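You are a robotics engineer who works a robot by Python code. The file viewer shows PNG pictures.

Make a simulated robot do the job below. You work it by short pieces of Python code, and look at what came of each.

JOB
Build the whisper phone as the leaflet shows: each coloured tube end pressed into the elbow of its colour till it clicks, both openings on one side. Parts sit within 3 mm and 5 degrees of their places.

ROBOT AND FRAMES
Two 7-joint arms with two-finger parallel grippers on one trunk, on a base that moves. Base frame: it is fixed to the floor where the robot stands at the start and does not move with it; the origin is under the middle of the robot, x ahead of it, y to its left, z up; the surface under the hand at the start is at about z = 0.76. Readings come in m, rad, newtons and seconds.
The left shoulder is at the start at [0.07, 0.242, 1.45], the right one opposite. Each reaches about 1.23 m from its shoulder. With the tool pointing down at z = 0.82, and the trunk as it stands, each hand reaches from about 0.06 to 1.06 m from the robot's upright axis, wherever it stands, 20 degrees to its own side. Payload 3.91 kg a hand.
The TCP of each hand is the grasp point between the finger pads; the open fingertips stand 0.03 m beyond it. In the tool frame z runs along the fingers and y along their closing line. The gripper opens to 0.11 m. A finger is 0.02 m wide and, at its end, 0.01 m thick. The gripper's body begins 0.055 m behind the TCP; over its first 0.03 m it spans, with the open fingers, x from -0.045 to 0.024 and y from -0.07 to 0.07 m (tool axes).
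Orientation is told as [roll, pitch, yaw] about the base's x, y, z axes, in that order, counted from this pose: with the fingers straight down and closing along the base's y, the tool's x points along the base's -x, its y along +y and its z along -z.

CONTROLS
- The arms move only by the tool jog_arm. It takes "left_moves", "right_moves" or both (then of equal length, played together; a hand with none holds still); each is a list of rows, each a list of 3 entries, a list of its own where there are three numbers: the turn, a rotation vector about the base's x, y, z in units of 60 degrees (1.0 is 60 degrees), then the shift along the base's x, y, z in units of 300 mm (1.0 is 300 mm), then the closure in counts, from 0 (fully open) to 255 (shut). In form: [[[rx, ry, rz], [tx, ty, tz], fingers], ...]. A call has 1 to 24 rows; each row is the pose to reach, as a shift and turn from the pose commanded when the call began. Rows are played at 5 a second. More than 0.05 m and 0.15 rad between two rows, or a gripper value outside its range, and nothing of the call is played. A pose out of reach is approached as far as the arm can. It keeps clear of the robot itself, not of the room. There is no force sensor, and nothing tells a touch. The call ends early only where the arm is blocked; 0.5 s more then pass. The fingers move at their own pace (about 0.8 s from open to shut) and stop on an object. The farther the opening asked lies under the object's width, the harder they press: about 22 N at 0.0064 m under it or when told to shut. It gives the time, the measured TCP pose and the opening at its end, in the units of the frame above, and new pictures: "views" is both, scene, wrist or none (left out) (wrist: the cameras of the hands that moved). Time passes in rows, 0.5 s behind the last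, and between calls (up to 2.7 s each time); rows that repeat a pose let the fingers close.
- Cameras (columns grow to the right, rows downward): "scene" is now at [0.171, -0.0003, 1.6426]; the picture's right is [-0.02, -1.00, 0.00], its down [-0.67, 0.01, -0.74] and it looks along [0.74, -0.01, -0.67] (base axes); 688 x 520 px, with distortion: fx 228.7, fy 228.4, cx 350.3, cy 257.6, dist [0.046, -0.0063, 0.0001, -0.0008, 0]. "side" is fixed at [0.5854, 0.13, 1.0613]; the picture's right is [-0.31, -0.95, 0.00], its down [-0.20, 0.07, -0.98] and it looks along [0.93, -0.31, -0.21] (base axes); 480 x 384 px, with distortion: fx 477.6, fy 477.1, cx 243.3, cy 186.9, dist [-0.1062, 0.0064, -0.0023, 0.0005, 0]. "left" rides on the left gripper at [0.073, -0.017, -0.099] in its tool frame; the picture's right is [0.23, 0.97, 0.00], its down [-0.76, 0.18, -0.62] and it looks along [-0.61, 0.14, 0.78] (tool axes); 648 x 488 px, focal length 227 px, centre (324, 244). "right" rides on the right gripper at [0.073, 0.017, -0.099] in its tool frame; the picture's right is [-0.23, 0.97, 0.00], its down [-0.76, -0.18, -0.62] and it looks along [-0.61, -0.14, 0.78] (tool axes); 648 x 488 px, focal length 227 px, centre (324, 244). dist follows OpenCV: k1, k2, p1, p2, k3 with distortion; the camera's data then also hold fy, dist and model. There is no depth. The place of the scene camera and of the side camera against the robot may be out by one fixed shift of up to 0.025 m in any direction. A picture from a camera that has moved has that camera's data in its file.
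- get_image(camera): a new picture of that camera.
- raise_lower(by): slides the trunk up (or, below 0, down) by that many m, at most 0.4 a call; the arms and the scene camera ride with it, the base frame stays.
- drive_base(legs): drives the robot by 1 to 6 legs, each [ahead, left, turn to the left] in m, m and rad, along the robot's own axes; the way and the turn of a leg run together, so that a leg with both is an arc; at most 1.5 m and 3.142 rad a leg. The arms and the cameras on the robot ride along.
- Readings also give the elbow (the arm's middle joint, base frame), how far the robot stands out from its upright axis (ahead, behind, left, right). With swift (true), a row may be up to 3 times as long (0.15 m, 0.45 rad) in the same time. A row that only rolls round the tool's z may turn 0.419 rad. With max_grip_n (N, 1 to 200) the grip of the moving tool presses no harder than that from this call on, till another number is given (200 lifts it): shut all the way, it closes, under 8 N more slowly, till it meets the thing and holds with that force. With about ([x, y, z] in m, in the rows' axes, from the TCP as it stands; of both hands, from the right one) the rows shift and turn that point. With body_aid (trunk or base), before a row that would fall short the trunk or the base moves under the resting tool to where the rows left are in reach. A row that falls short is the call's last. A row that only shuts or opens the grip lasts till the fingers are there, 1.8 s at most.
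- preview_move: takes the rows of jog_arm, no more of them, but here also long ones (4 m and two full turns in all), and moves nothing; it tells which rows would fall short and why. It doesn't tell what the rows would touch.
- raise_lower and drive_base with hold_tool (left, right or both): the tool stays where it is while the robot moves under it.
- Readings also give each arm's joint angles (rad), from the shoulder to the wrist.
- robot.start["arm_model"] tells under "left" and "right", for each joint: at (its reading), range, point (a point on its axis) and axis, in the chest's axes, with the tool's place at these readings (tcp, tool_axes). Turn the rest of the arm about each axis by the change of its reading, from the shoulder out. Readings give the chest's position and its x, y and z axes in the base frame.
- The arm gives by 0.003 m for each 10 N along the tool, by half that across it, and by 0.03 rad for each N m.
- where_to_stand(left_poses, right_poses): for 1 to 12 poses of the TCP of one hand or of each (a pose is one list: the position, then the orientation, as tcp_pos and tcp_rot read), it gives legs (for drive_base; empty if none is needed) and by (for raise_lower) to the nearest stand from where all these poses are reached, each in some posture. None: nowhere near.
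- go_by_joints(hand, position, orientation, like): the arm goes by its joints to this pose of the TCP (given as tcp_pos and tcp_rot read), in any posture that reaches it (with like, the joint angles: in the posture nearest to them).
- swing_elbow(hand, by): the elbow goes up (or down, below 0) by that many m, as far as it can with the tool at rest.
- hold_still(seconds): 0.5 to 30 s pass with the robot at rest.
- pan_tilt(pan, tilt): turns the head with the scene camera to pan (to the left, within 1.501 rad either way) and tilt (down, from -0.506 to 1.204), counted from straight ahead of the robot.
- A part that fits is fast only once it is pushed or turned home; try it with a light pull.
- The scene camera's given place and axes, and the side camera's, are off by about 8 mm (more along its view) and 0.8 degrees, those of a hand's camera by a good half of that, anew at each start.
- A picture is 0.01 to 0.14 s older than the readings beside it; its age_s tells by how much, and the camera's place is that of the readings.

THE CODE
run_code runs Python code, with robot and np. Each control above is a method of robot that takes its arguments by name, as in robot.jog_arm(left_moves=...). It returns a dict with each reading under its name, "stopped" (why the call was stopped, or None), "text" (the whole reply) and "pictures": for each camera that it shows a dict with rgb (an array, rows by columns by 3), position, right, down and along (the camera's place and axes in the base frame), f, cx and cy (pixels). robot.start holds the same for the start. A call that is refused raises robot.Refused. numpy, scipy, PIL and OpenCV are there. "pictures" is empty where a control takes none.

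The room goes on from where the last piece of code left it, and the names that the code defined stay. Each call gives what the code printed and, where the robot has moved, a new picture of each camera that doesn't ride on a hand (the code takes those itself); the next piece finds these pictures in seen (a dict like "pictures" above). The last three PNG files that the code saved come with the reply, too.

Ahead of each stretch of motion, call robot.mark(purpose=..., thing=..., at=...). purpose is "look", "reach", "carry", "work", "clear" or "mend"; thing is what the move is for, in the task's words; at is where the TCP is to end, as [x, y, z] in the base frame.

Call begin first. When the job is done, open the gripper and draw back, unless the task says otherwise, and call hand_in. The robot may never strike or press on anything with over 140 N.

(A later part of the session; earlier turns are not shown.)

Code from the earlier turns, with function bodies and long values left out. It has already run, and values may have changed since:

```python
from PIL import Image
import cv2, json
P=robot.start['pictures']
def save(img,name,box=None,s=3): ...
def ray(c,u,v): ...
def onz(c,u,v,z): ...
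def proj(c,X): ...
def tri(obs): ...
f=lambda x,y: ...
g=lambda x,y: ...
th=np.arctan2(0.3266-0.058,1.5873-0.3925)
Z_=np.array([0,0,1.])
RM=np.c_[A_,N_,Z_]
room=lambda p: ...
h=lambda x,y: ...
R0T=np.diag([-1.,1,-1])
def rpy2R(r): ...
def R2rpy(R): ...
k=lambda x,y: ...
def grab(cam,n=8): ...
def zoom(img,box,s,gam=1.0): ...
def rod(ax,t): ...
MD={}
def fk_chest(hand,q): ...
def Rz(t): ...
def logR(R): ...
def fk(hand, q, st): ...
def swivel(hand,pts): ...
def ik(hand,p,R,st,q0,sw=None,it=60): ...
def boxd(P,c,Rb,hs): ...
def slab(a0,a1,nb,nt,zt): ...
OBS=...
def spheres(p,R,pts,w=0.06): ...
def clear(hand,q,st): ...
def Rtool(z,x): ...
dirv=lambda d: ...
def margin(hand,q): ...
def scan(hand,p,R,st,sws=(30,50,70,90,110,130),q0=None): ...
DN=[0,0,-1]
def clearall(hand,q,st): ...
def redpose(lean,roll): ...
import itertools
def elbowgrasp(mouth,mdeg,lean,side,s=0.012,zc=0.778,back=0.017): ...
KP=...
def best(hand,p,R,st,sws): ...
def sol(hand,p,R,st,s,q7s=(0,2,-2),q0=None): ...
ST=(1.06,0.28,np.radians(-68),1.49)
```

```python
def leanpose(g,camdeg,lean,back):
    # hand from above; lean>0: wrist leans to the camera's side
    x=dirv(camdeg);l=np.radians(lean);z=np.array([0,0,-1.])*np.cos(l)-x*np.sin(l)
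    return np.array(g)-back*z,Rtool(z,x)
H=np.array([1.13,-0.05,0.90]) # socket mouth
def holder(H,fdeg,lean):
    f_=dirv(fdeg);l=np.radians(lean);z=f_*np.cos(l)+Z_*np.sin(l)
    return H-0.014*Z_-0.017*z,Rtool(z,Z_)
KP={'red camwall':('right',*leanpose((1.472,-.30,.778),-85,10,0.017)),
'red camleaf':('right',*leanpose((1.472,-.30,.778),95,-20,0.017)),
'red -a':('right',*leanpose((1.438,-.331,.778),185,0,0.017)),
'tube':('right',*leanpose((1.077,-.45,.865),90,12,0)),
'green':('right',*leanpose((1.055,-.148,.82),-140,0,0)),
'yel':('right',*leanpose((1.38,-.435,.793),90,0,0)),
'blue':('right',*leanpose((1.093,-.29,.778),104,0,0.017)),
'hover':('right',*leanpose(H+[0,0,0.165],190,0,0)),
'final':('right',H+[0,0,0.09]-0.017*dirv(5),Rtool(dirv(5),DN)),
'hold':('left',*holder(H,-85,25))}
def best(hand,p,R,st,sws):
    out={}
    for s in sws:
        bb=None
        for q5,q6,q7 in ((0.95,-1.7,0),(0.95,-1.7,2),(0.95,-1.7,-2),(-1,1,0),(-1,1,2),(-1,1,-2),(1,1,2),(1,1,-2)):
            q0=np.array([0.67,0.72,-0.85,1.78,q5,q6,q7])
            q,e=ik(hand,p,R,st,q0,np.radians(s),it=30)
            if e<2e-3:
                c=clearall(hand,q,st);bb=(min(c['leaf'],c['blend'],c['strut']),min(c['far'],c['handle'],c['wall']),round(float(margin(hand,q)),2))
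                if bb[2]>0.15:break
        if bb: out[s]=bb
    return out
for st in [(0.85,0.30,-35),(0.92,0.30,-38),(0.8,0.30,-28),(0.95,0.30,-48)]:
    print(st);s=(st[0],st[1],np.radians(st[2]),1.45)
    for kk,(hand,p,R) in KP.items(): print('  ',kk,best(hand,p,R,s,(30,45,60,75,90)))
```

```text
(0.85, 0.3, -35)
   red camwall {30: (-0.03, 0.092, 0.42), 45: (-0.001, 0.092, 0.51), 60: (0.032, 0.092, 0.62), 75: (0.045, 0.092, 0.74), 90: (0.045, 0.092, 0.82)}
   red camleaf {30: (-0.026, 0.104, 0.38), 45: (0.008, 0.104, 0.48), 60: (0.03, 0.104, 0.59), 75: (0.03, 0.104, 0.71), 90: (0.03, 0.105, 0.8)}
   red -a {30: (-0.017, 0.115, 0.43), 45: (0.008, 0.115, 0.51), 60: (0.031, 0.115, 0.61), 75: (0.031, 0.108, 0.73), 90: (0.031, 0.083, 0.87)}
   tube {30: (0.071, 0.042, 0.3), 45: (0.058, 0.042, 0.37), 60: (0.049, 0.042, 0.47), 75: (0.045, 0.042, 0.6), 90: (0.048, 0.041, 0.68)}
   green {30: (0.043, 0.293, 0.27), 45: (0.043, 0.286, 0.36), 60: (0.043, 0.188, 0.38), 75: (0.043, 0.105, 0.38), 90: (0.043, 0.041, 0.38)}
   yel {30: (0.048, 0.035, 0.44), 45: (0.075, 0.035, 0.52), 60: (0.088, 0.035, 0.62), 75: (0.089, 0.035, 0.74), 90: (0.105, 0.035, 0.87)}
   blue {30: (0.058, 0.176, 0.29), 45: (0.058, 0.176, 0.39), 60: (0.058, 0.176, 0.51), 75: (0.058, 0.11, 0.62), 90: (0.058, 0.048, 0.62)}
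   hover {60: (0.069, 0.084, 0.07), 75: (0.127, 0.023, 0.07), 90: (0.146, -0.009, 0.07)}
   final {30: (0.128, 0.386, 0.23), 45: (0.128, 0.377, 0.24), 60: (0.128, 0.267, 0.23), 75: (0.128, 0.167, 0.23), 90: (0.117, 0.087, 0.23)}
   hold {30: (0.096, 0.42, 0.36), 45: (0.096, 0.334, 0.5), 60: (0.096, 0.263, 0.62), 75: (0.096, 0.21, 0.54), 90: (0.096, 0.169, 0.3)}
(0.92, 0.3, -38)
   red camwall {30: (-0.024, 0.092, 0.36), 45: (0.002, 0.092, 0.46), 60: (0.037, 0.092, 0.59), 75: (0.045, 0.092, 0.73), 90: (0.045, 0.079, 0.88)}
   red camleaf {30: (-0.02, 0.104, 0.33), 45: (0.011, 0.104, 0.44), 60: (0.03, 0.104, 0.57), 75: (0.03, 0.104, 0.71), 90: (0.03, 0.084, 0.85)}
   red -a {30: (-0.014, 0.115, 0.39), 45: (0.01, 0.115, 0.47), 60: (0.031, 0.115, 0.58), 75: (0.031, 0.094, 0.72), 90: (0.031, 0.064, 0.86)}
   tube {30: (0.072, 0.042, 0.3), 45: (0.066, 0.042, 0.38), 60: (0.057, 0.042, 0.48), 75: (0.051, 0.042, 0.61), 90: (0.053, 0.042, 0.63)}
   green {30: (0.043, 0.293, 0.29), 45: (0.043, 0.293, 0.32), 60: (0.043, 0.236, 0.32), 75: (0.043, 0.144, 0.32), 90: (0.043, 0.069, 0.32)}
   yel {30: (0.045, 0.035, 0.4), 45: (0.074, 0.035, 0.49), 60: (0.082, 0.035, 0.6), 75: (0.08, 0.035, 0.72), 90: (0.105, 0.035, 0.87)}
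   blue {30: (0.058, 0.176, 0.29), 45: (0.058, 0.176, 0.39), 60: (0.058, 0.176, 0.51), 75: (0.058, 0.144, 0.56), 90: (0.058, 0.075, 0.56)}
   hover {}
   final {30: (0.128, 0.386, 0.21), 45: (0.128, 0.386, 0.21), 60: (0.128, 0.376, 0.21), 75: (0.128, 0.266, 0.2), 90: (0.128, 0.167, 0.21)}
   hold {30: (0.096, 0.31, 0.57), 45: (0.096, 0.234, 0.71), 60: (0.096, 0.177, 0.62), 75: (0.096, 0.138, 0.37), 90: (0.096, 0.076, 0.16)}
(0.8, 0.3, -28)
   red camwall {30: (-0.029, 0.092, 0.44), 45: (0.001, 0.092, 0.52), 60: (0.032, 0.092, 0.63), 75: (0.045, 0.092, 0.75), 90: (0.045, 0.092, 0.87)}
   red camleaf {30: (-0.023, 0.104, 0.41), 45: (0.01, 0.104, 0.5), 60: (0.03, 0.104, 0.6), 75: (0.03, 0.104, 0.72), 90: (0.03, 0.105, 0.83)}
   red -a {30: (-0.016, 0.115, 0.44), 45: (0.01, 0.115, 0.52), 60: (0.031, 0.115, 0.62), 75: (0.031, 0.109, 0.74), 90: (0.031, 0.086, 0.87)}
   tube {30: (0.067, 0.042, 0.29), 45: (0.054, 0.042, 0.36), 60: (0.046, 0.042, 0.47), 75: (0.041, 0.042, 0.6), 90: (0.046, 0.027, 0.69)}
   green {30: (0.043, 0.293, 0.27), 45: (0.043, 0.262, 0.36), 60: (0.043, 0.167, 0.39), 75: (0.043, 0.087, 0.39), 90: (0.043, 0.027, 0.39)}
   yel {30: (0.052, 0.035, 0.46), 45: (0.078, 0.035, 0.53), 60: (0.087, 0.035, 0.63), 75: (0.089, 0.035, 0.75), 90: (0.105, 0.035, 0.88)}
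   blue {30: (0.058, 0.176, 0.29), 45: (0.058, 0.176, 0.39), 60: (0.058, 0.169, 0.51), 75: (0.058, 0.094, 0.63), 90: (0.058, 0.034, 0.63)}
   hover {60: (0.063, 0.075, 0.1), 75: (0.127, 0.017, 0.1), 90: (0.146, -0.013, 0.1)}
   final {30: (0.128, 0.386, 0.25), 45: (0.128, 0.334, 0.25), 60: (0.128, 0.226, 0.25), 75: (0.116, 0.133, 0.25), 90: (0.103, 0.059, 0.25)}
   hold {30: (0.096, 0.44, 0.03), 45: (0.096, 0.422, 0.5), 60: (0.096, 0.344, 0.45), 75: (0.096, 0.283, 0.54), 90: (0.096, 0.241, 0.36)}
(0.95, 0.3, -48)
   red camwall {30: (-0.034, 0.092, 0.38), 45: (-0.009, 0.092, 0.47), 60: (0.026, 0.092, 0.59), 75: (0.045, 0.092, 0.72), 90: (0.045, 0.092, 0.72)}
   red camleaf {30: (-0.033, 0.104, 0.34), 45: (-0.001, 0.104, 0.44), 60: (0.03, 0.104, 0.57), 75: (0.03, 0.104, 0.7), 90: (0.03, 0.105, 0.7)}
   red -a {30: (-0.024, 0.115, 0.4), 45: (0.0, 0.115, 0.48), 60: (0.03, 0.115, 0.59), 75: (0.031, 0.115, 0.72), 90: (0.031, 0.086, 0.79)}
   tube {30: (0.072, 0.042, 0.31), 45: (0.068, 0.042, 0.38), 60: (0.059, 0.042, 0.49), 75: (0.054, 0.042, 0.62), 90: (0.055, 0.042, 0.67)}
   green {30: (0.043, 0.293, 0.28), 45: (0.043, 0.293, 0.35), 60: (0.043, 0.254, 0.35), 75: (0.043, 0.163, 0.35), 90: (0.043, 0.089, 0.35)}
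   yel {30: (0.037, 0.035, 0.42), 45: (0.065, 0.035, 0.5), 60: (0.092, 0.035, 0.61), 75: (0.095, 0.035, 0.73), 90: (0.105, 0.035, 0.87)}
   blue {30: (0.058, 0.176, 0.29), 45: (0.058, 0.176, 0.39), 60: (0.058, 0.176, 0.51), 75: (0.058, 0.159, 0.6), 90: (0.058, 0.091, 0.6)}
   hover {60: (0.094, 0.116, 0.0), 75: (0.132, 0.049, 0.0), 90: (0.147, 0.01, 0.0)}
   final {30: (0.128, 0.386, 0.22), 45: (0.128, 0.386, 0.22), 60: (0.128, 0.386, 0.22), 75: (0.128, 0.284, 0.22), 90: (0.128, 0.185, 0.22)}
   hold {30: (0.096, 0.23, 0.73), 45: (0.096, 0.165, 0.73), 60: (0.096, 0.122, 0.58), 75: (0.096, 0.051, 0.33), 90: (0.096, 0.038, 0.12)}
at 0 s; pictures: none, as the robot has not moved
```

```python
LEG=0.044
def elbowframe(G,fdeg,rolldeg,s=0.016):
    # G: left grasp point on socket axis; roll 0: elbow flat, 90: mouth up
    f_=dirv(fdeg);m0=dirv(fdeg+90);r=np.radians(rolldeg);m=m0*np.cos(r)+Z_*np.sin(r);d=np.cross(m,f_)
    return G-(LEG-s)*m,m,f_,d
def Lhold(G,fdeg,roll,lean=33,back=0.017):
    O,m,f_,d=elbowframe(G,fdeg,roll);l=np.radians(lean);z=f_*np.cos(l)+m*np.sin(l)
    return G-back*z,Rtool(z,m)
def Rhand(G,fdeg,roll,back=0.017):
    O,m,f_,d=elbowframe(G,fdeg,roll)
    return O+0.034*f_-back*d,Rtool(d,-f_)
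def slerp(pa,Ra,pb,Rb,t,rv=None):
    rv=logR(Rb@Ra.T) if rv is None else rv
    return pa+(pb-pa)*t,cv2.Rodrigues(rv*t)[0]@Ra
def track(hand,q,st,p,R,sw,rv=None,n=12):
    p0,R0,pts,_=fk(hand,q,st);s0=swivel(hand,pts);worst=9;wc=(9,'')
    for t in np.linspace(0,1,n+1)[1:]:
        pp,RR=slerp(p0,R0,p,R,t,rv);q,e=ik(hand,pp,RR,st,q,s0+(np.radians(sw)-s0)*t)
        worst=min(worst,margin(hand,q) if e<2e-3 else -e);wc=min(wc,clear(hand,q,st))
    return q,round(float(worst),2),(round(float(wc[0]),3),wc[1])
G=np.array([1.12,-0.05,0.86])
for st in [(0.82,0.31,np.radians(-42),1.45),(0.82,0.33,np.radians(-42),1.49)]:
  print(st)
  for fd,roll in [(-110,0),(-125,0),(-110,40)]:
    q=sol('right',*leanpose((1.472,-.30,.778),-85,0,0.017),st,78);print('red',np.round(q,2),clearall('right',q,st))
    q,*r=track('right',q,st,*leanpose((1.15,-.36,.9),180,0,0),70);print('  out',r)
    q,*r=track('right',q,st,*Rhand(G,fd,roll),55);print('  hand',fd,roll,np.round(q,2),r)
    ql,*r=track('left',MD['left']['at'],st,*Lhold(G,fd,roll),30);print('  L hand',np.round(ql,2),r,np.round(fk('left',ql,st)[2][[3,5]],2).tolist())
    ql,*r=track('left',ql,st,*Lhold(G,-90,90),35);print('  L hold',np.round(ql,2),r,np.round(fk('left',ql,st)[2][[3,5]],2).tolist())
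  for nm,pose,sw in [('tube',leanpose((1.077,-.45,.865),90,12,0),55),('hover',leanpose(G+[0,0,0.18],180,0,0),65),('final',(G+[0,0,0.13]-0.017*dirv(0),Rtool(dirv(0),DN)),40)]:
    q,*r=track('right',q,st,*pose,sw);print('  ',nm,np.round(q,2),r)
```

```text
(0.82, 0.31, np.float64(-0.7330382858376184), 1.45)
red [ 1.02  0.19 -1.49  0.88  1.16 -1.21 -1.65] {'leaf': 0.016, 'strut': 0.028, 'blend': 0.189, 'wall': 0.112, 'far': 0.149, 'handle': 0.3, 'table': 0.085}
  out [0.5, (0.026, 'leaf')]
  hand -110 0 [ 0.36  0.7  -1.09  2.16  0.64 -1.67  2.37] [0.34, (-0.023, 'leaf')]
  L hand [-0.01  0.54 -1.12  1.91 -1.59 -0.55  0.29] [0.31, (0.061, 'table')] [[1.21, 0.62, 0.97], [1.07, 0.15, 0.86]]
  L hold [ 0.04  0.46 -1.1   1.6  -2.66 -0.95 -0.24] [0.2, (0.033, 'table')] [[1.2, 0.57, 0.95], [1.12, 0.12, 0.75]]
red [ 1.02  0.19 -1.49  0.88  1.16 -1.21 -1.65] {'leaf': 0.016, 'strut': 0.028, 'blend': 0.189, 'wall': 0.112, 'far': 0.149, 'handle': 0.3, 'table': 0.085}
  out [0.5, (0.026, 'leaf')]
  hand -125 0 [ 0.36  0.7  -1.11  2.17  0.63 -1.66  2.66] [0.34, (-0.023, 'leaf')]
  L hand [-0.1   0.52 -0.92  1.9  -2.35 -0.17  1.02] [0.34, (0.061, 'handle')] [[1.18, 0.64, 0.97], [1.13, 0.16, 0.86]]
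  L hold [ 0.04  0.46 -1.1   1.6  -2.66 -0.95 -0.24] [0.2, (0.033, 'table')] [[1.2, 0.57, 0.95], [1.12, 0.12, 0.75]]
red [ 1.02  0.19 -1.49  0.88  1.16 -1.21 -1.65] {'leaf': 0.016, 'strut': 0.028, 'blend': 0.189, 'wall': 0.112, 'far': 0.149, 'handle': 0.3, 'table': 0.085}
  out [0.5, (0.026, 'leaf')]
  hand -110 40 [ 0.1   0.8  -1.07  2.22 -0.1  -1.06  2.52] [0.29, (0.01, 'leaf')]
  L hand [-0.03  0.48 -1.06  1.73 -2.44 -0.71  0.47] [0.28, (0.033, 'table')] [[1.19, 0.6, 0.96], [1.1, 0.14, 0.79]]
  L hold [ 0.04  0.46 -1.1   1.6  -2.66 -0.95 -0.24] [0.2, (0.03, 'table')] [[1.2, 0.57, 0.95], [1.12, 0.12, 0.75]]
   tube [ 0.29  0.71 -0.54  1.72  0.55 -1.56  1.34] [0.3, (0.042, 'wall')]
   hover [ 0.78  0.68 -1.29  2.32  0.97 -1.78  0.75] [0.19, (0.002, 'leaf')]
   final [-0.34  0.65 -0.57  2.24 -1.14 -0.06  1.45] [0.06, (0.086, 'blend')]
(0.82, 0.33, np.float64(-0.7330382858376184), 1.49)
red [ 0.99  0.13 -1.49  0.71  1.18 -1.15 -1.75] {'leaf': 0.006, 'strut': 0.028, 'blend': 0.245, 'wall': 0.112, 'far': 0.149, 'handle': 0.3, 'table': 0.085}
  out [0.56, (0.018, 'leaf')]
  hand -110 0 [ 0.31  0.69 -1.05  2.08  0.61 -1.6   2.3 ] [0.4, (-0.023, 'leaf')]
  L hand [ 0.02  0.49 -1.14  1.8  -1.69 -0.56  0.4 ] [0.32, (0.061, 'table')] [[1.21, 0.61, 1.0], [1.07, 0.15, 0.86]]
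  L hold [ 0.08  0.4  -1.13  1.47 -2.67 -1.02 -0.22] [0.19, (0.033, 'table')] [[1.2, 0.56, 0.98], [1.12, 0.12, 0.75]]
red [ 0.99  0.13 -1.49  0.71  1.18 -1.15 -1.75] {'leaf': 0.006, 'strut': 0.028, 'blend': 0.245, 'wall': 0.112, 'far': 0.149, 'handle': 0.3, 'table': 0.085}
  out [0.56, (0.018, 'leaf')]
  hand -125 0 [ 0.31  0.69 -1.08  2.09  0.6  -1.6   2.58] [0.4, (-0.023, 'leaf')]
  L hand [-0.06  0.48 -0.95  1.79 -2.47 -0.23  1.14] [0.34, (0.065, 'table')] [[1.18, 0.63, 1.0], [1.13, 0.16, 0.86]]
  L hold [ 0.08  0.4  -1.13  1.47 -2.67 -1.02 -0.22] [0.19, (0.033, 'table')] [[1.2, 0.56, 0.98], [1.12, 0.12, 0.75]]
red [ 0.99  0.13 -1.49  0.71  1.18 -1.15 -1.75] {'leaf': 0.006, 'strut': 0.028, 'blend': 0.245, 'wall': 0.112, 'far': 0.149, 'handle': 0.3, 'table': 0.085}
  out [0.56, (0.018, 'leaf')]
  hand -110 40 [ 0.04  0.78 -1.    2.13 -0.1  -0.97  2.47] [0.38, (0.01, 'leaf')]
  L hand [ 0.01  0.43 -1.08  1.61 -2.47 -0.76  0.51] [0.28, (0.033, 'table')] [[1.18, 0.59, 0.99], [1.1, 0.14, 0.79]]
  L hold [ 0.08  0.4  -1.13  1.47 -2.67 -1.02 -0.22] [0.19, (0.03, 'table')] [[1.2, 0.56, 0.98], [1.12, 0.12, 0.75]]
   tube [ 0.29  0.69 -0.54  1.62  0.54 -1.49  1.29] [0.39, (0.042, 'wall')]
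   hover [ 0.72  0.71 -1.27  2.26  0.91 -1.73  0.67] [0.25, (0.002, 'leaf')]
   final [-0.36  0.61 -0.52  2.15 -0.06  0.06  0.36] [0.14, (0.122, 'table')]
at 0 s; pictures: none, as the robot has not moved
```

```python
def rf(p,st):
    return np.round(Rz(-st[2])@(np.array(p)-[st[0],st[1],0]),2).tolist()
for st,G in [((0.88,0.31,np.radians(-38),1.45),np.array([1.14,-0.05,0.86])),((0.88,0.33,np.radians(-36),1.49),np.array([1.14,-0.05,0.86])),((0.85,0.31,np.radians(-33),1.49),np.array([1.14,-0.05,0.86]))]:
    print(st)
    for ln in (0,8):
      for sw in (70,80,90):
        q=sol('right',*leanpose((1.472,-.30,.778),-85,ln,0.017),st,sw);print('red',ln,sw,np.round(q,2),clearall('right',q,st))
    q,*r=track('right',q,st,*leanpose((1.05,-.36,.9),180,0,0),70);print('  out',r)
    fd,roll=-115,0
    Gh=np.array([1.10,-0.05,0.88])
    q,*r=track('right',q,st,*Rhand(Gh,fd,roll),55);print('  hand',fd,roll,np.round(q,2),r,clear('right',q,st))
    ql,*r=track('left',MD['left']['at'],st,*Lhold(Gh,fd,roll),30);print('  L hand',np.round(ql,2),r,[rf(x,st) for x in fk('left',ql,st)[2][[3,5]]])
    ql,*r=track('left',ql,st,*Lhold(G,-105,90),40);print('  L hold',np.round(ql,2),r,[rf(x,st) for x in fk('left',ql,st)[2][[3,5]]])
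    ql,*r=track('left',ql,st,*Lhold(np.array([1.03,-0.10,0.865]),-160,0),35);print('  L final',np.round(ql,2),r,[rf(x,st) for x in fk('left',ql,st)[2][[3,5]]])
    for nm,pose,sw in [('tube',leanpose((1.077,-.45,.865),90,12,0),55),('hover',leanpose(G+[0,0,0.18],165,0,0),65),('final',leanpose((1.075,-.22,.865),110,0,0.017),55)]:
        q,*r=track('right',q,st,*pose,sw);print('  ',nm,np.round(q,2),r,clear('right',q,st))
```

```text
(0.88, 0.31, np.float64(-0.6632251157578453), 1.45)
red 0 70 [ 0.87  0.4  -1.29  1.16  0.99 -1.31 -1.58] {'leaf': 0.025, 'strut': 0.028, 'blend': 0.133, 'wall': 0.112, 'far': 0.149, 'handle': 0.3, 'table': 0.085}
red 0 80 [ 0.97  0.41 -1.47  1.16  1.12 -1.23 -1.52] {'leaf': 0.03, 'strut': 0.028, 'blend': 0.144, 'wall': 0.112, 'far': 0.149, 'handle': 0.3, 'table': 0.085}
red 0 90 [ 1.07  0.41 -1.66  1.16  1.25 -1.14 -1.48] {'leaf': 0.031, 'strut': 0.028, 'blend': 0.168, 'wall': 0.107, 'far': 0.149, 'handle': 0.3, 'table': 0.085}
red 8 70 [ 0.88  0.39 -1.27  1.09  1.14 -1.31 -1.67] {'leaf': 0.043, 'strut': 0.041, 'blend': 0.136, 'wall': 0.096, 'far': 0.148, 'handle': 0.313, 'table': 0.085}
red 8 80 [ 0.97  0.41 -1.45  1.09  1.28 -1.23 -1.64] {'leaf': 0.051, 'strut': 0.041, 'blend': 0.146, 'wall': 0.096, 'far': 0.148, 'handle': 0.313, 'table': 0.085}
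red 8 90 [ 1.07  0.41 -1.64  1.09  1.42 -1.13 -1.62] {'leaf': 0.055, 'strut': 0.041, 'blend': 0.169, 'wall': 0.096, 'far': 0.148, 'handle': 0.313, 'table': 0.085}
  out [0.48, (0.05, 'strut')]
  hand -115 0 [ 0.06  0.82 -0.84  2.33  0.57 -1.68  2.42] [0.18, (0.035, 'leaf')] (np.float64(0.078625184364242), 'leaf')
  L hand [ 0.15  0.52 -1.4   1.95 -1.48 -0.63  0.18] [0.32, (-0.007, 'handle')] [[0.15, 0.48, 0.97], [0.25, -0.0, 0.88]]
  L hold [ 0.15  0.45 -1.24  1.57 -2.85 -0.94  0.03] [0.01, (0.023, 'table')] [[0.16, 0.45, 0.96], [0.36, 0.04, 0.75]]
  L final [ 0.18  0.41 -1.21  1.69 -2.86 -0.44  2.67] [-0.34, (-0.012, 'table')] [[0.17, 0.43, 0.95], [0.38, -0.01, 0.82]]
   tube [ 0.04  0.75 -0.27  1.83  0.53 -1.56  1.27] [0.21, (0.03, 'leaf')] (np.float64(0.042049391027978146), 'wall')
   hover [ 0.66  0.8  -1.19  2.42  0.93 -1.79  1.03] [0.09, (-0.011, 'leaf')] (np.float64(0.08099645233933378), 'wall')
   final [-0.04  0.77 -0.46  2.15  0.65 -1.67  1.27] [0.1, (0.009, 'leaf')] (np.float64(0.018059544469015948), 'leaf')
(0.88, 0.33, np.float64(-0.6283185307179586), 1.49)
red 0 70 [ 0.84  0.4  -1.25  1.07  0.98 -1.26 -1.64] {'leaf': 0.017, 'strut': 0.028, 'blend': 0.173, 'wall': 0.112, 'far': 0.149, 'handle': 0.3, 'table': 0.085}
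red 0 80 [ 0.93  0.42 -1.44  1.07  1.11 -1.18 -1.59] {'leaf': 0.023, 'strut': 0.028, 'blend': 0.182, 'wall': 0.112, 'far': 0.149, 'handle': 0.3, 'table': 0.085}
red 0 90 [ 1.02  0.42 -1.63  1.07  1.24 -1.09 -1.55] {'leaf': 0.026, 'strut': 0.028, 'blend': 0.202, 'wall': 0.112, 'far': 0.149, 'handle': 0.3, 'table': 0.085}
red 8 70 [ 0.85  0.39 -1.24  1.    1.14 -1.26 -1.74] {'leaf': 0.035, 'strut': 0.041, 'blend': 0.178, 'wall': 0.096, 'far': 0.148, 'handle': 0.313, 'table': 0.085}
red 8 80 [ 0.93  0.41 -1.42  1.    1.28 -1.18 -1.71] {'leaf': 0.044, 'strut': 0.041, 'blend': 0.186, 'wall': 0.096, 'far': 0.148, 'handle': 0.313, 'table': 0.085}
red 8 90 [ 1.02  0.42 -1.61  1.    1.42 -1.1  -1.69] {'leaf': 0.049, 'strut': 0.041, 'blend': 0.205, 'wall': 0.096, 'far': 0.148, 'handle': 0.313, 'table': 0.085}
  out [0.53, (0.05, 'strut')]
  hand -115 0 [-0.06  0.8  -0.73  2.26  0.53 -1.62  2.33] [0.25, (0.035, 'leaf')] (np.float64(0.07862555701666245), 'leaf')
  L hand [ 0.17  0.45 -1.42  1.83 -1.57 -0.61  0.29] [0.33, (0.005, 'handle')] [[0.16, 0.45, 1.0], [0.26, -0.03, 0.88]]
  L hold [ 0.2   0.37 -1.29  1.42 -2.86 -1.01  0.05] [0.01, (0.023, 'table')] [[0.18, 0.41, 0.99], [0.37, 0.01, 0.75]]
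  L final [ 0.21  0.35 -1.26  1.57 -2.86 -0.48  2.56] [-0.31, (-0.005, 'table')] [[0.19, 0.4, 0.99], [0.39, -0.04, 0.83]]
   tube [ 0.    0.73 -0.22  1.74  0.51 -1.49  1.23] [0.28, (0.03, 'leaf')] (np.float64(0.04204942853781438), 'wall')
   hover [ 0.53  0.85 -1.12  2.38  0.85 -1.74  0.94] [0.13, (-0.011, 'leaf')] (np.float64(0.10957803084645473), 'wall')
   final [-0.12  0.74 -0.39  2.07  0.62 -1.61  1.2 ] [0.15, (0.009, 'leaf')] (np.float64(0.01805965120163512), 'leaf')
(0.85, 0.31, np.float64(-0.5759586531581288), 1.49)
red 0 70 [ 0.84  0.41 -1.24  1.05  0.98 -1.25 -1.6 ] {'leaf': 0.021, 'strut': 0.028, 'blend': 0.162, 'wall': 0.112, 'far': 0.149, 'handle': 0.3, 'table': 0.085}
red 0 80 [ 0.92  0.43 -1.43  1.05  1.11 -1.18 -1.56] {'leaf': 0.026, 'strut': 0.028, 'blend': 0.173, 'wall': 0.112, 'far': 0.149, 'handle': 0.3, 'table': 0.085}
red 0 90 [ 1.02  0.43 -1.62  1.05  1.25 -1.09 -1.52] {'leaf': 0.028, 'strut': 0.028, 'blend': 0.195, 'wall': 0.112, 'far': 0.149, 'handle': 0.3, 'table': 0.085}
red 8 70 [ 0.85  0.4  -1.23  0.99  1.14 -1.26 -1.71] {'leaf': 0.04, 'strut': 0.041, 'blend': 0.166, 'wall': 0.096, 'far': 0.148, 'handle': 0.313, 'table': 0.085}
red 8 80 [ 0.93  0.42 -1.41  0.99  1.28 -1.18 -1.68] {'leaf': 0.048, 'strut': 0.041, 'blend': 0.177, 'wall': 0.096, 'far': 0.148, 'handle': 0.313, 'table': 0.085}
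red 8 90 [ 1.02  0.42 -1.61  0.99  1.43 -1.09 -1.66] {'leaf': 0.052, 'strut': 0.041, 'blend': 0.197, 'wall': 0.096, 'far': 0.148, 'handle': 0.313, 'table': 0.085}
  out [0.53, (0.05, 'strut')]
  hand -115 0 [-0.01  0.8  -0.79  2.26  0.53 -1.62  2.42] [0.26, (0.035, 'leaf')] (np.float64(0.07862493607098074), 'leaf')
  L hand [ 0.13  0.48 -1.35  1.84 -1.65 -0.5   0.36] [0.33, (0.017, 'handle')] [[0.14, 0.46, 1.0], [0.27, -0.01, 0.88]]
  L hold [ 0.18  0.37 -1.24  1.41 -2.86 -1.02  0.16] [-0.03, (0.021, 'table')] [[0.18, 0.41, 0.99], [0.39, 0.02, 0.75]]
  L final [ 0.19  0.36 -1.19  1.54 -2.86 -0.6   2.62] [-0.34, (-0.015, 'table')] [[0.18, 0.4, 0.98], [0.4, -0.02, 0.81]]
   tube [-0.03  0.73 -0.2   1.77  0.5  -1.51  1.28] [0.28, (0.03, 'leaf')] (np.float64(0.04204923518080265), 'wall')
   hover [ 0.57  0.83 -1.15  2.37  0.86 -1.74  1.01] [0.15, (-0.011, 'leaf')] (np.float64(0.08188428699243028), 'wall')
   final [-0.11  0.75 -0.41  2.08  0.62 -1.61  1.27] [0.16, (0.009, 'leaf')] (np.float64(0.018059560076276022), 'leaf')
at 0 s; pictures: none, as the robot has not moved
```

```python
S2=(0.80,0.32,np.radians(-35),1.45)
ST0=(0.0,0.0,-th,1.45)
Gh=np.array([1.10,-0.05,0.88])
pL,RL=Lhold(Gh,-115,0); pW=pL-0.11*RL[:,2]
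qW,*r=track('left',MD['left']['at'],S2,pW,RL,28);print(np.round(qW,2),r)
pw0,Rw0,pts,_=fk('left',qW,ST0);print('room at start',pw0,'base',RM@pw0,R2rpy(RM@Rw0),[rf(x,ST0) for x in pts[[3,5]]])
qR=MD['right']['at']
def armarm(ql,qr,st):
    a,ra=spheres(*fk('left',ql,st)[:3]);b,rb=spheres(*fk('right',qr,st)[:3])
    return round(float((np.linalg.norm(a[:,None]-b[None],axis=2)-ra[:,None]-rb[None]).min()),3)
for t in np.linspace(0,1,6):
    q=MD['left']['at']+(qW-MD['left']['at'])*t;print(np.round(fk('left',q,ST0)[0],2),clear('left',q,ST0),armarm(q,qR,ST0))
def leg(s0,s1):
    d=Rz(-s0[2])[:2,:2]@(np.array(s1[:2])-s0[:2]);w=s1[2]-s0[2]
    V=np.eye(2) if abs(w)<1e-6 else np.array([[np.sin(w),np.cos(w)-1],[1-np.cos(w),np.sin(w)]])/w
    return [*np.linalg.solve(V,d),w]
def along(s0,l,t):
    w=l[2]*t;V=np.eye(2) if abs(w)<1e-6 else np.array([[np.sin(w),np.cos(w)-1],[1-np.cos(w),np.sin(w)]])/w
    p=np.array(s0[:2])+Rz(s0[2])[:2,:2]@V@(np.array(l[:2])*t);return (p[0],p[1],s0[2]+w,s0[3])
S1=(0.26,0.32,-th,1.45)
LEGS=[leg(ST0,S1),leg(S1,S2)];print(LEGS)
for s0,l in ((ST0,LEGS[0]),(S1,LEGS[1])):
    for t in np.linspace(0,1,6):
        s=along(s0,l,t);print(np.round(s[:3],2),'base-table',round(float(boxd(np.array([[s[0],s[1],.5]]),*OBS['table'])[0]),3),clear('left',qW,s),clear('right',qR,s))
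print(robot.preview_move(left_moves=[[list(logR(RM@Rw0@R0T.T)/(np.pi/3)),list((RM@pw0-np.array(robot.start['left_tcp_pos']))/0.3),0]])['text'])
```

```text
[-0.15  0.63 -1.05  2.03 -1.88 -0.34  0.51] [0.3, (0.057, 'handle')]
room at start [ 0.353948   -0.11865466  0.88000092] base [ 0.37135428 -0.03813279  0.88000092] [ 1.57078892e+00  9.43094040e-07 -2.39109520e+00] [[0.02, 0.54, 1.0], [0.24, 0.1, 0.88]]
[0.77 0.09 1.  ] (np.float64(0.29705933857520317), 'table') 0.345
[0.78 0.08 0.92] (np.float64(0.20145029455985836), 'table') 0.345
[0.74 0.05 0.89] (np.float64(0.13584908599179635), 'table') 0.291
[ 0.66 -0.01  0.88] (np.float64(0.09123080043128454), 'table') 0.253
[ 0.52 -0.07  0.89] (np.float64(0.06310409952695542), 'table') 0.212
[ 0.35 -0.12  0.88] (np.float64(0.08737788686344261), 'table') 0.218
[[np.float64(0.183482293063615), np.float64(0.36923467894026113), np.float64(0.0)], [np.float64(0.4970852456410907), np.float64(0.21960293858114363), np.float64(-0.3897340284699533)]]
[ 0.    0.   -0.22] base-table 0.396 (np.float64(0.08737788686344261), 'table') (np.float64(0.053631162971225), 'wall')
[ 0.05  0.06 -0.22] base-table 0.355 (np.float64(0.06391855595599683), 'table') (np.float64(0.10530908946443554), 'blend')
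[ 0.1   0.13 -0.22] base-table 0.33 (np.float64(0.0975315572727121), 'table') (np.float64(0.16051109616211767), 'blend')
[ 0.16  0.19 -0.22] base-table 0.325 (np.float64(0.15257743577283472), 'table') (np.float64(0.2044203866282803), 'table')
[ 0.21  0.26 -0.22] base-table 0.34 (np.float64(0.2119776814797112), 'table') (np.float64(0.1836594047043165), 'table')
[ 0.26  0.32 -0.22] base-table 0.373 (np.float64(0.27322500853609444), 'table') (np.float64(0.16230683664381657), 'table')
[ 0.26  0.32 -0.22] base-table 0.373 (np.float64(0.27322500853609444), 'table') (np.float64(0.16230683664381657), 'table')
[ 0.37  0.34 -0.3 ] base-table 0.366 (np.float64(0.26693019167466603), 'table') (np.float64(0.1217769313310039), 'table')
[ 0.48  0.35 -0.38] base-table 0.373 (np.float64(0.25298845451191543), 'table') (np.float64(0.10069723861921079), 'table')
[ 0.58  0.35 -0.45] base-table 0.373 (np.float64(0.231581855099772), 'table') (np.float64(0.10039999999999999), 'table')
[ 0.69  0.34 -0.53] base-table 0.365 (np.float64(0.20304334546069938), 'table') (np.float64(0.10039999999999999), 'table')
[ 0.8   0.32 -0.61] base-table 0.348 (np.float64(0.16797570604929143), 'table') (np.float64(0.0651124071049182), 'leaf')
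every row is in reach
at 0 s; pictures: scene, side
```

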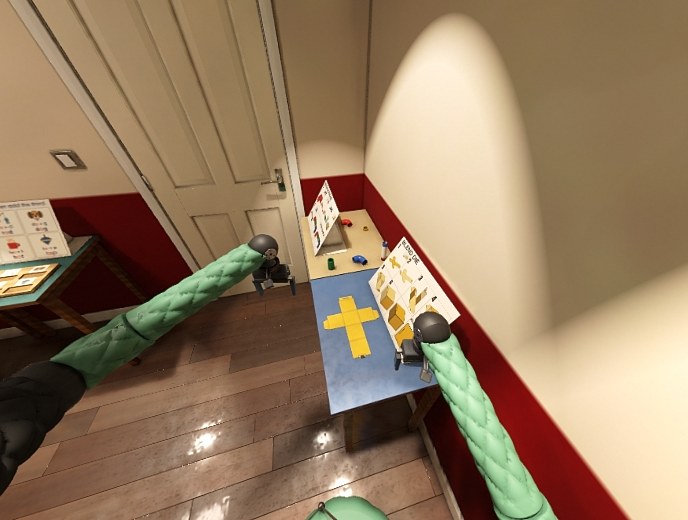

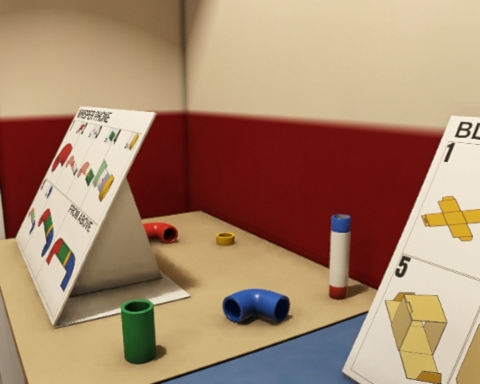

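```python
LOG=[]
def show(r):
    global last
    last=r;LOG.append({k:v for k,v in r.items() if k!='pictures'})
    print('stopped:',r['stopped']);print(r['text'])
robot.mark(purpose='reach',thing='red elbow (left hand gets ready to take it)',at=[float(x) for x in RM@pw0])
r=robot.go_by_joints(hand='left',position=[float(x) for x in RM@pw0],orientation=[float(x) for x in R2rpy(RM@Rw0)],like=[float(x) for x in qW]);show(r)
```

```text
stopped: None
clock: 5.6
left_tcp_pos: [0.3706, -0.0376, 0.8807]
left_tcp_rot: [1.566, -0.001, -2.389]
left_width: 0.1099
left_joint angles: [-0.141, 0.637, -1.054, 2.039, -1.852, -0.346, 0.478]
left_elbow: [0.025, 0.54, 0.999]
right_tcp_pos: [0.4971, -0.2211, 0.9181]
right_tcp_rot: [-0.002, 0.002, 0.0]
right_width: 0.1098
right_joint angles: [-0.091, 0.298, -0.239, 2.192, 0.295, -2.011, 0.403]
right_elbow: [0.0606, -0.3942, 0.9305]
trunk travel left (down, up): [-0.895, 0.045]
robot x, y, heading: [0.0036, -0.002, 0.005]
stands out: [0.56, 0.27, 0.632, 0.474]
chest position: [0.006, 0.0016, 1.4504]
chest axes: [[1.0, 0.0, -0.0033], [0.0, 1.0, -0.0003], [0.0033, 0.0003, 1.0]]
head pan, tilt: [-0.019, 0.728]
at 6 s; pictures: scene, side
```

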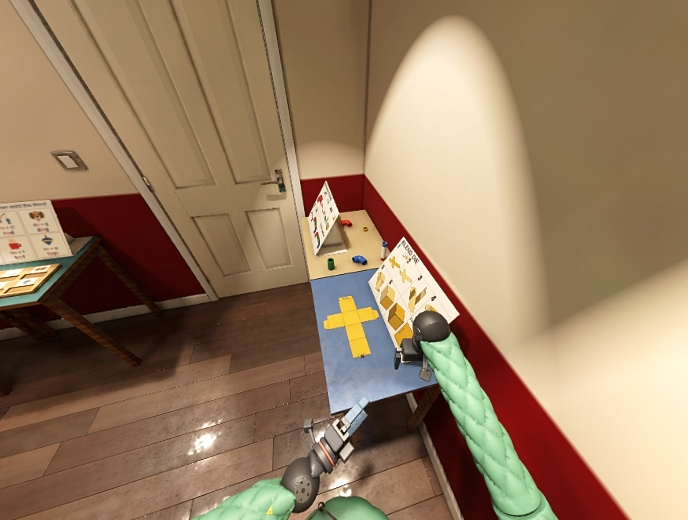

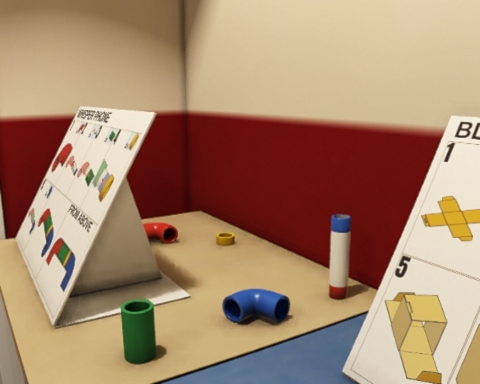

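```python
PIC={}
PIC['S0']=P['scene'];PIC['S1']=grab('scene',6);PIC['L1']=grab('left',6);PIC['R1']=grab('right',6)
pe=fk('right',qR,S2)[0]
robot.mark(purpose='reach',thing='red elbow (drive to the table with the parts)',at=[float(x) for x in RM@pe])
r=robot.drive_base(legs=[[float(x) for x in l] for l in LEGS]);show(r)
PIC['S2']=grab('scene',8);PIC['L2']=grab('left',8);PIC['R2']=grab('right',8);PIC['D2']=grab('side',8)
save(PIC['S2']['rgb'],'s.png',s=2);save(PIC['L2']['rgb'],'l.png',s=2);save(PIC['R2']['rgb'],'r.png',s=2)
```

```text
stopped: None
clock: 12.0
left_tcp_pos: [1.03, 0.3089, 0.8797]
left_tcp_rot: [1.569, 0.002, -2.766]
left_width: 0.1099
left_joint angles: [-0.134, 0.639, -1.061, 2.035, -1.864, -0.354, 0.489]
left_elbow: [0.9237, 0.9734, 0.9941]
right_tcp_pos: [1.0786, 0.0926, 0.9195]
right_tcp_rot: [-0.003, 0.001, -0.376]
right_width: 0.1098
right_joint angles: [-0.089, 0.298, -0.239, 2.192, 0.295, -2.011, 0.403]
right_elbow: [0.6069, 0.0908, 0.9314]
trunk travel left (down, up): [-0.895, 0.045]
robot x, y, heading: [0.6997, 0.4823, -0.385]
stands out: [0.56, 0.27, 0.632, 0.474]
chest position: [0.7031, 0.4788, 1.4502]
chest axes: [[0.93, -0.3676, -0.0037], [0.3676, 0.93, -0.0005], [0.0036, -0.0009, 1.0]]
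head pan, tilt: [-0.019, 0.728]
at 12 s; pictures: scene, side, s.png, l.png, r.png
```

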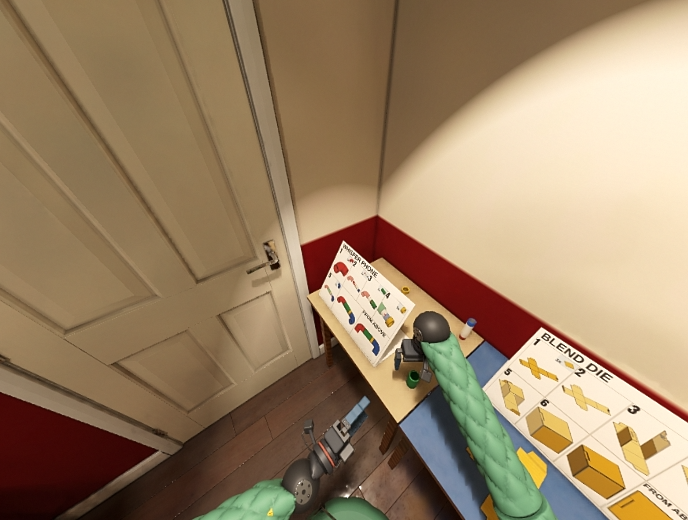

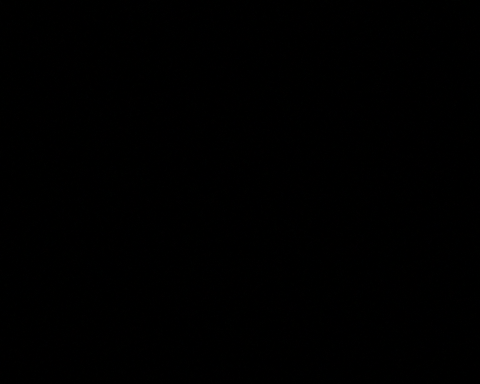

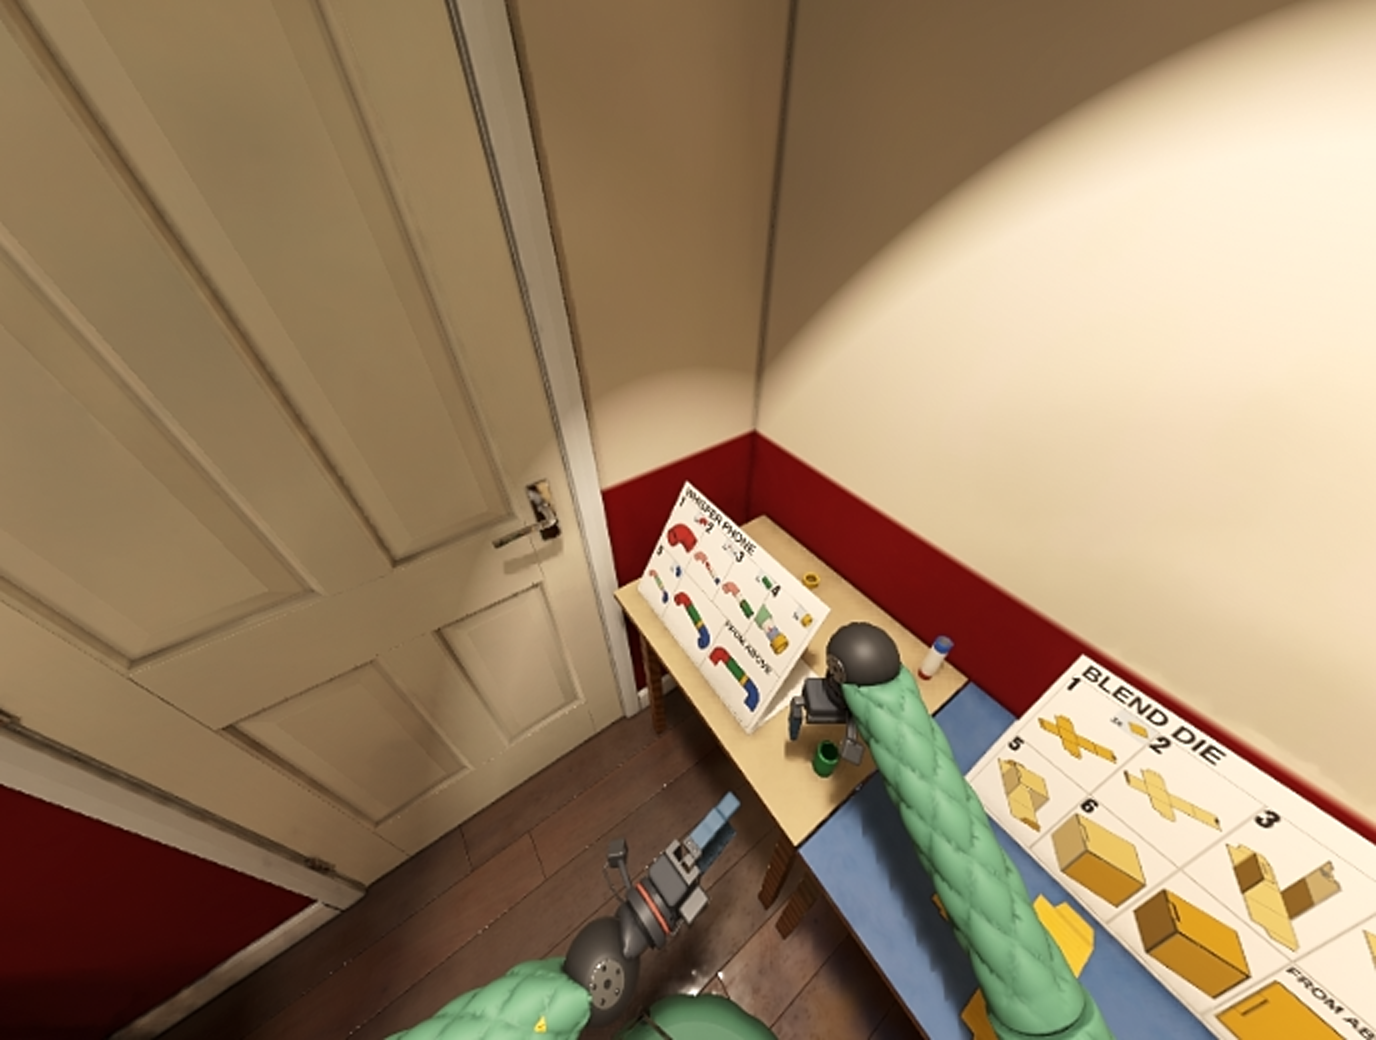

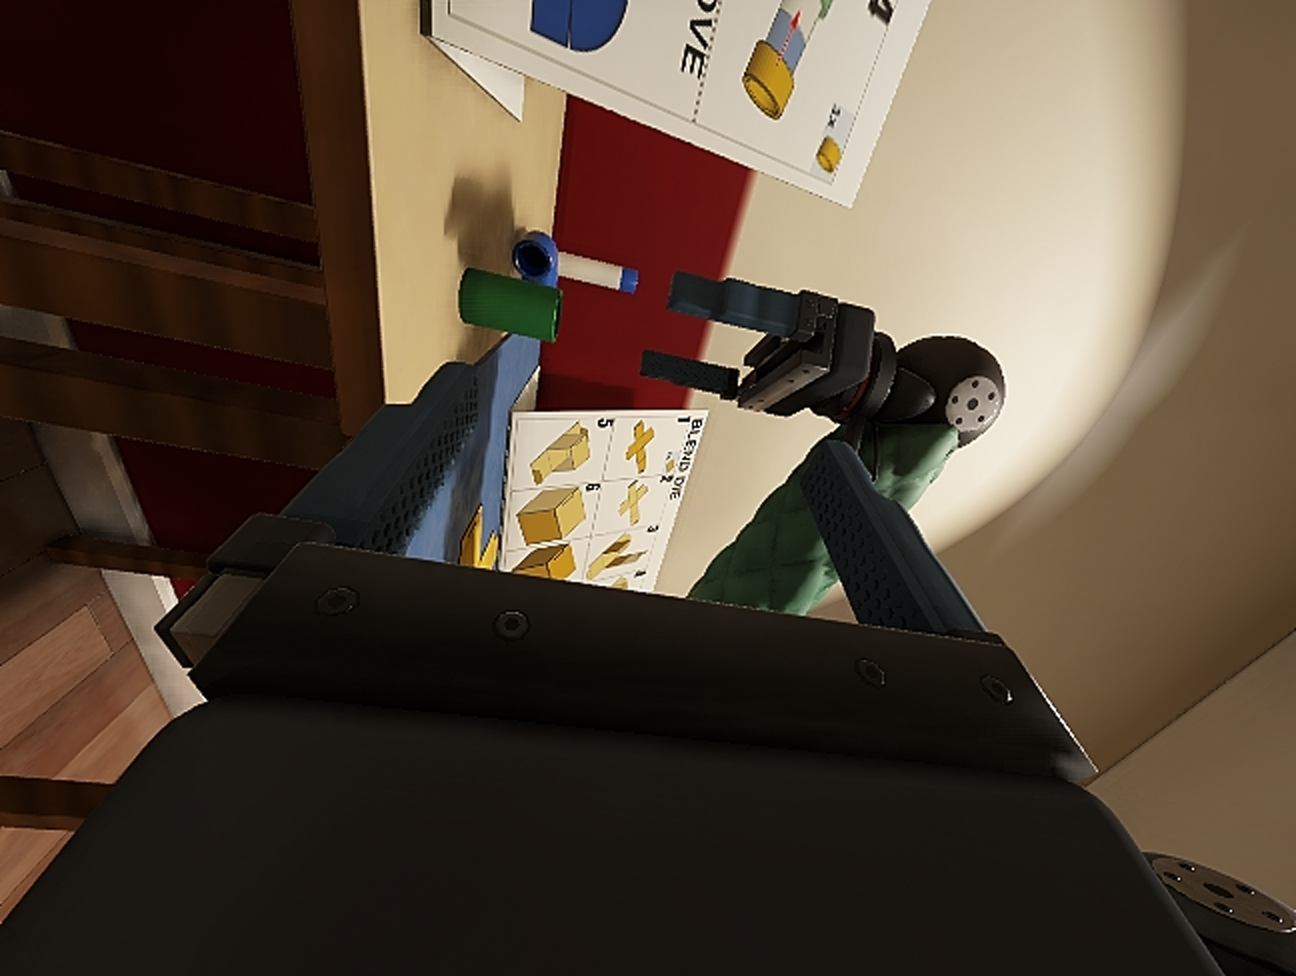

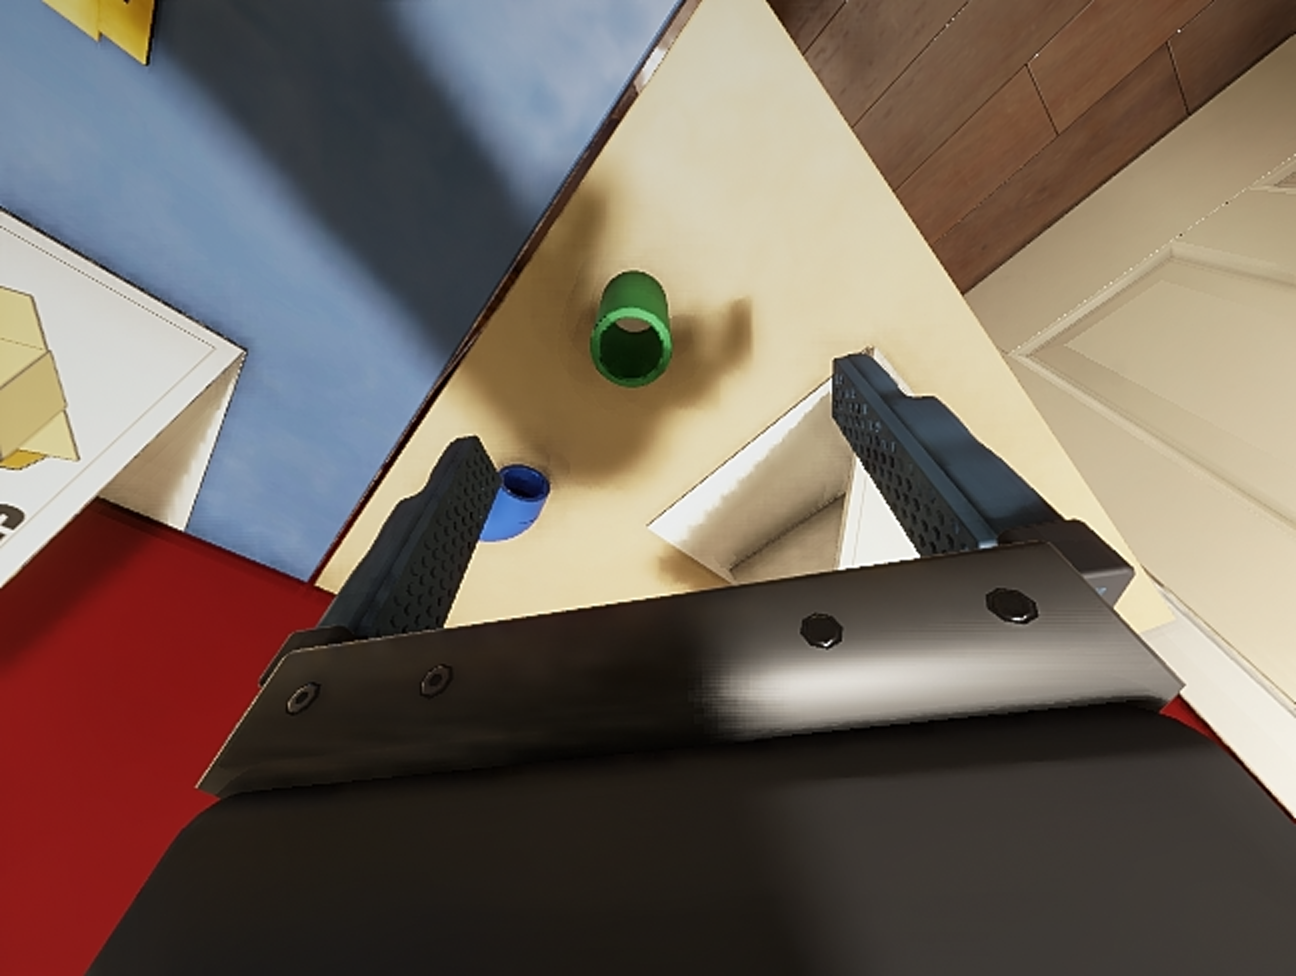

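```python
src=np.float32([h(686,482),h(830,610),h(750,733),h(638,587)])
Hh=cv2.getPerspectiveTransform(src,np.float32([[0,0],[1300,0],[1300,900],[0,900]]))
Image.fromarray(cv2.warpPerspective(PIC['S2']['rgb'],Hh,(1300,900),flags=cv2.INTER_CUBIC)).save('leaf.png')
Image.fromarray(np.rot90(zoom(PIC['L2']['f32'],(220,0,440,180),6,0.7)).copy()).save('l.png')
Image.fromarray(zoom(PIC['R2']['f32'],(220,125,350,285),7,0.7)).save('r.png')
```

```text
at 12 s; pictures: leaf.png, l.png, r.png
```

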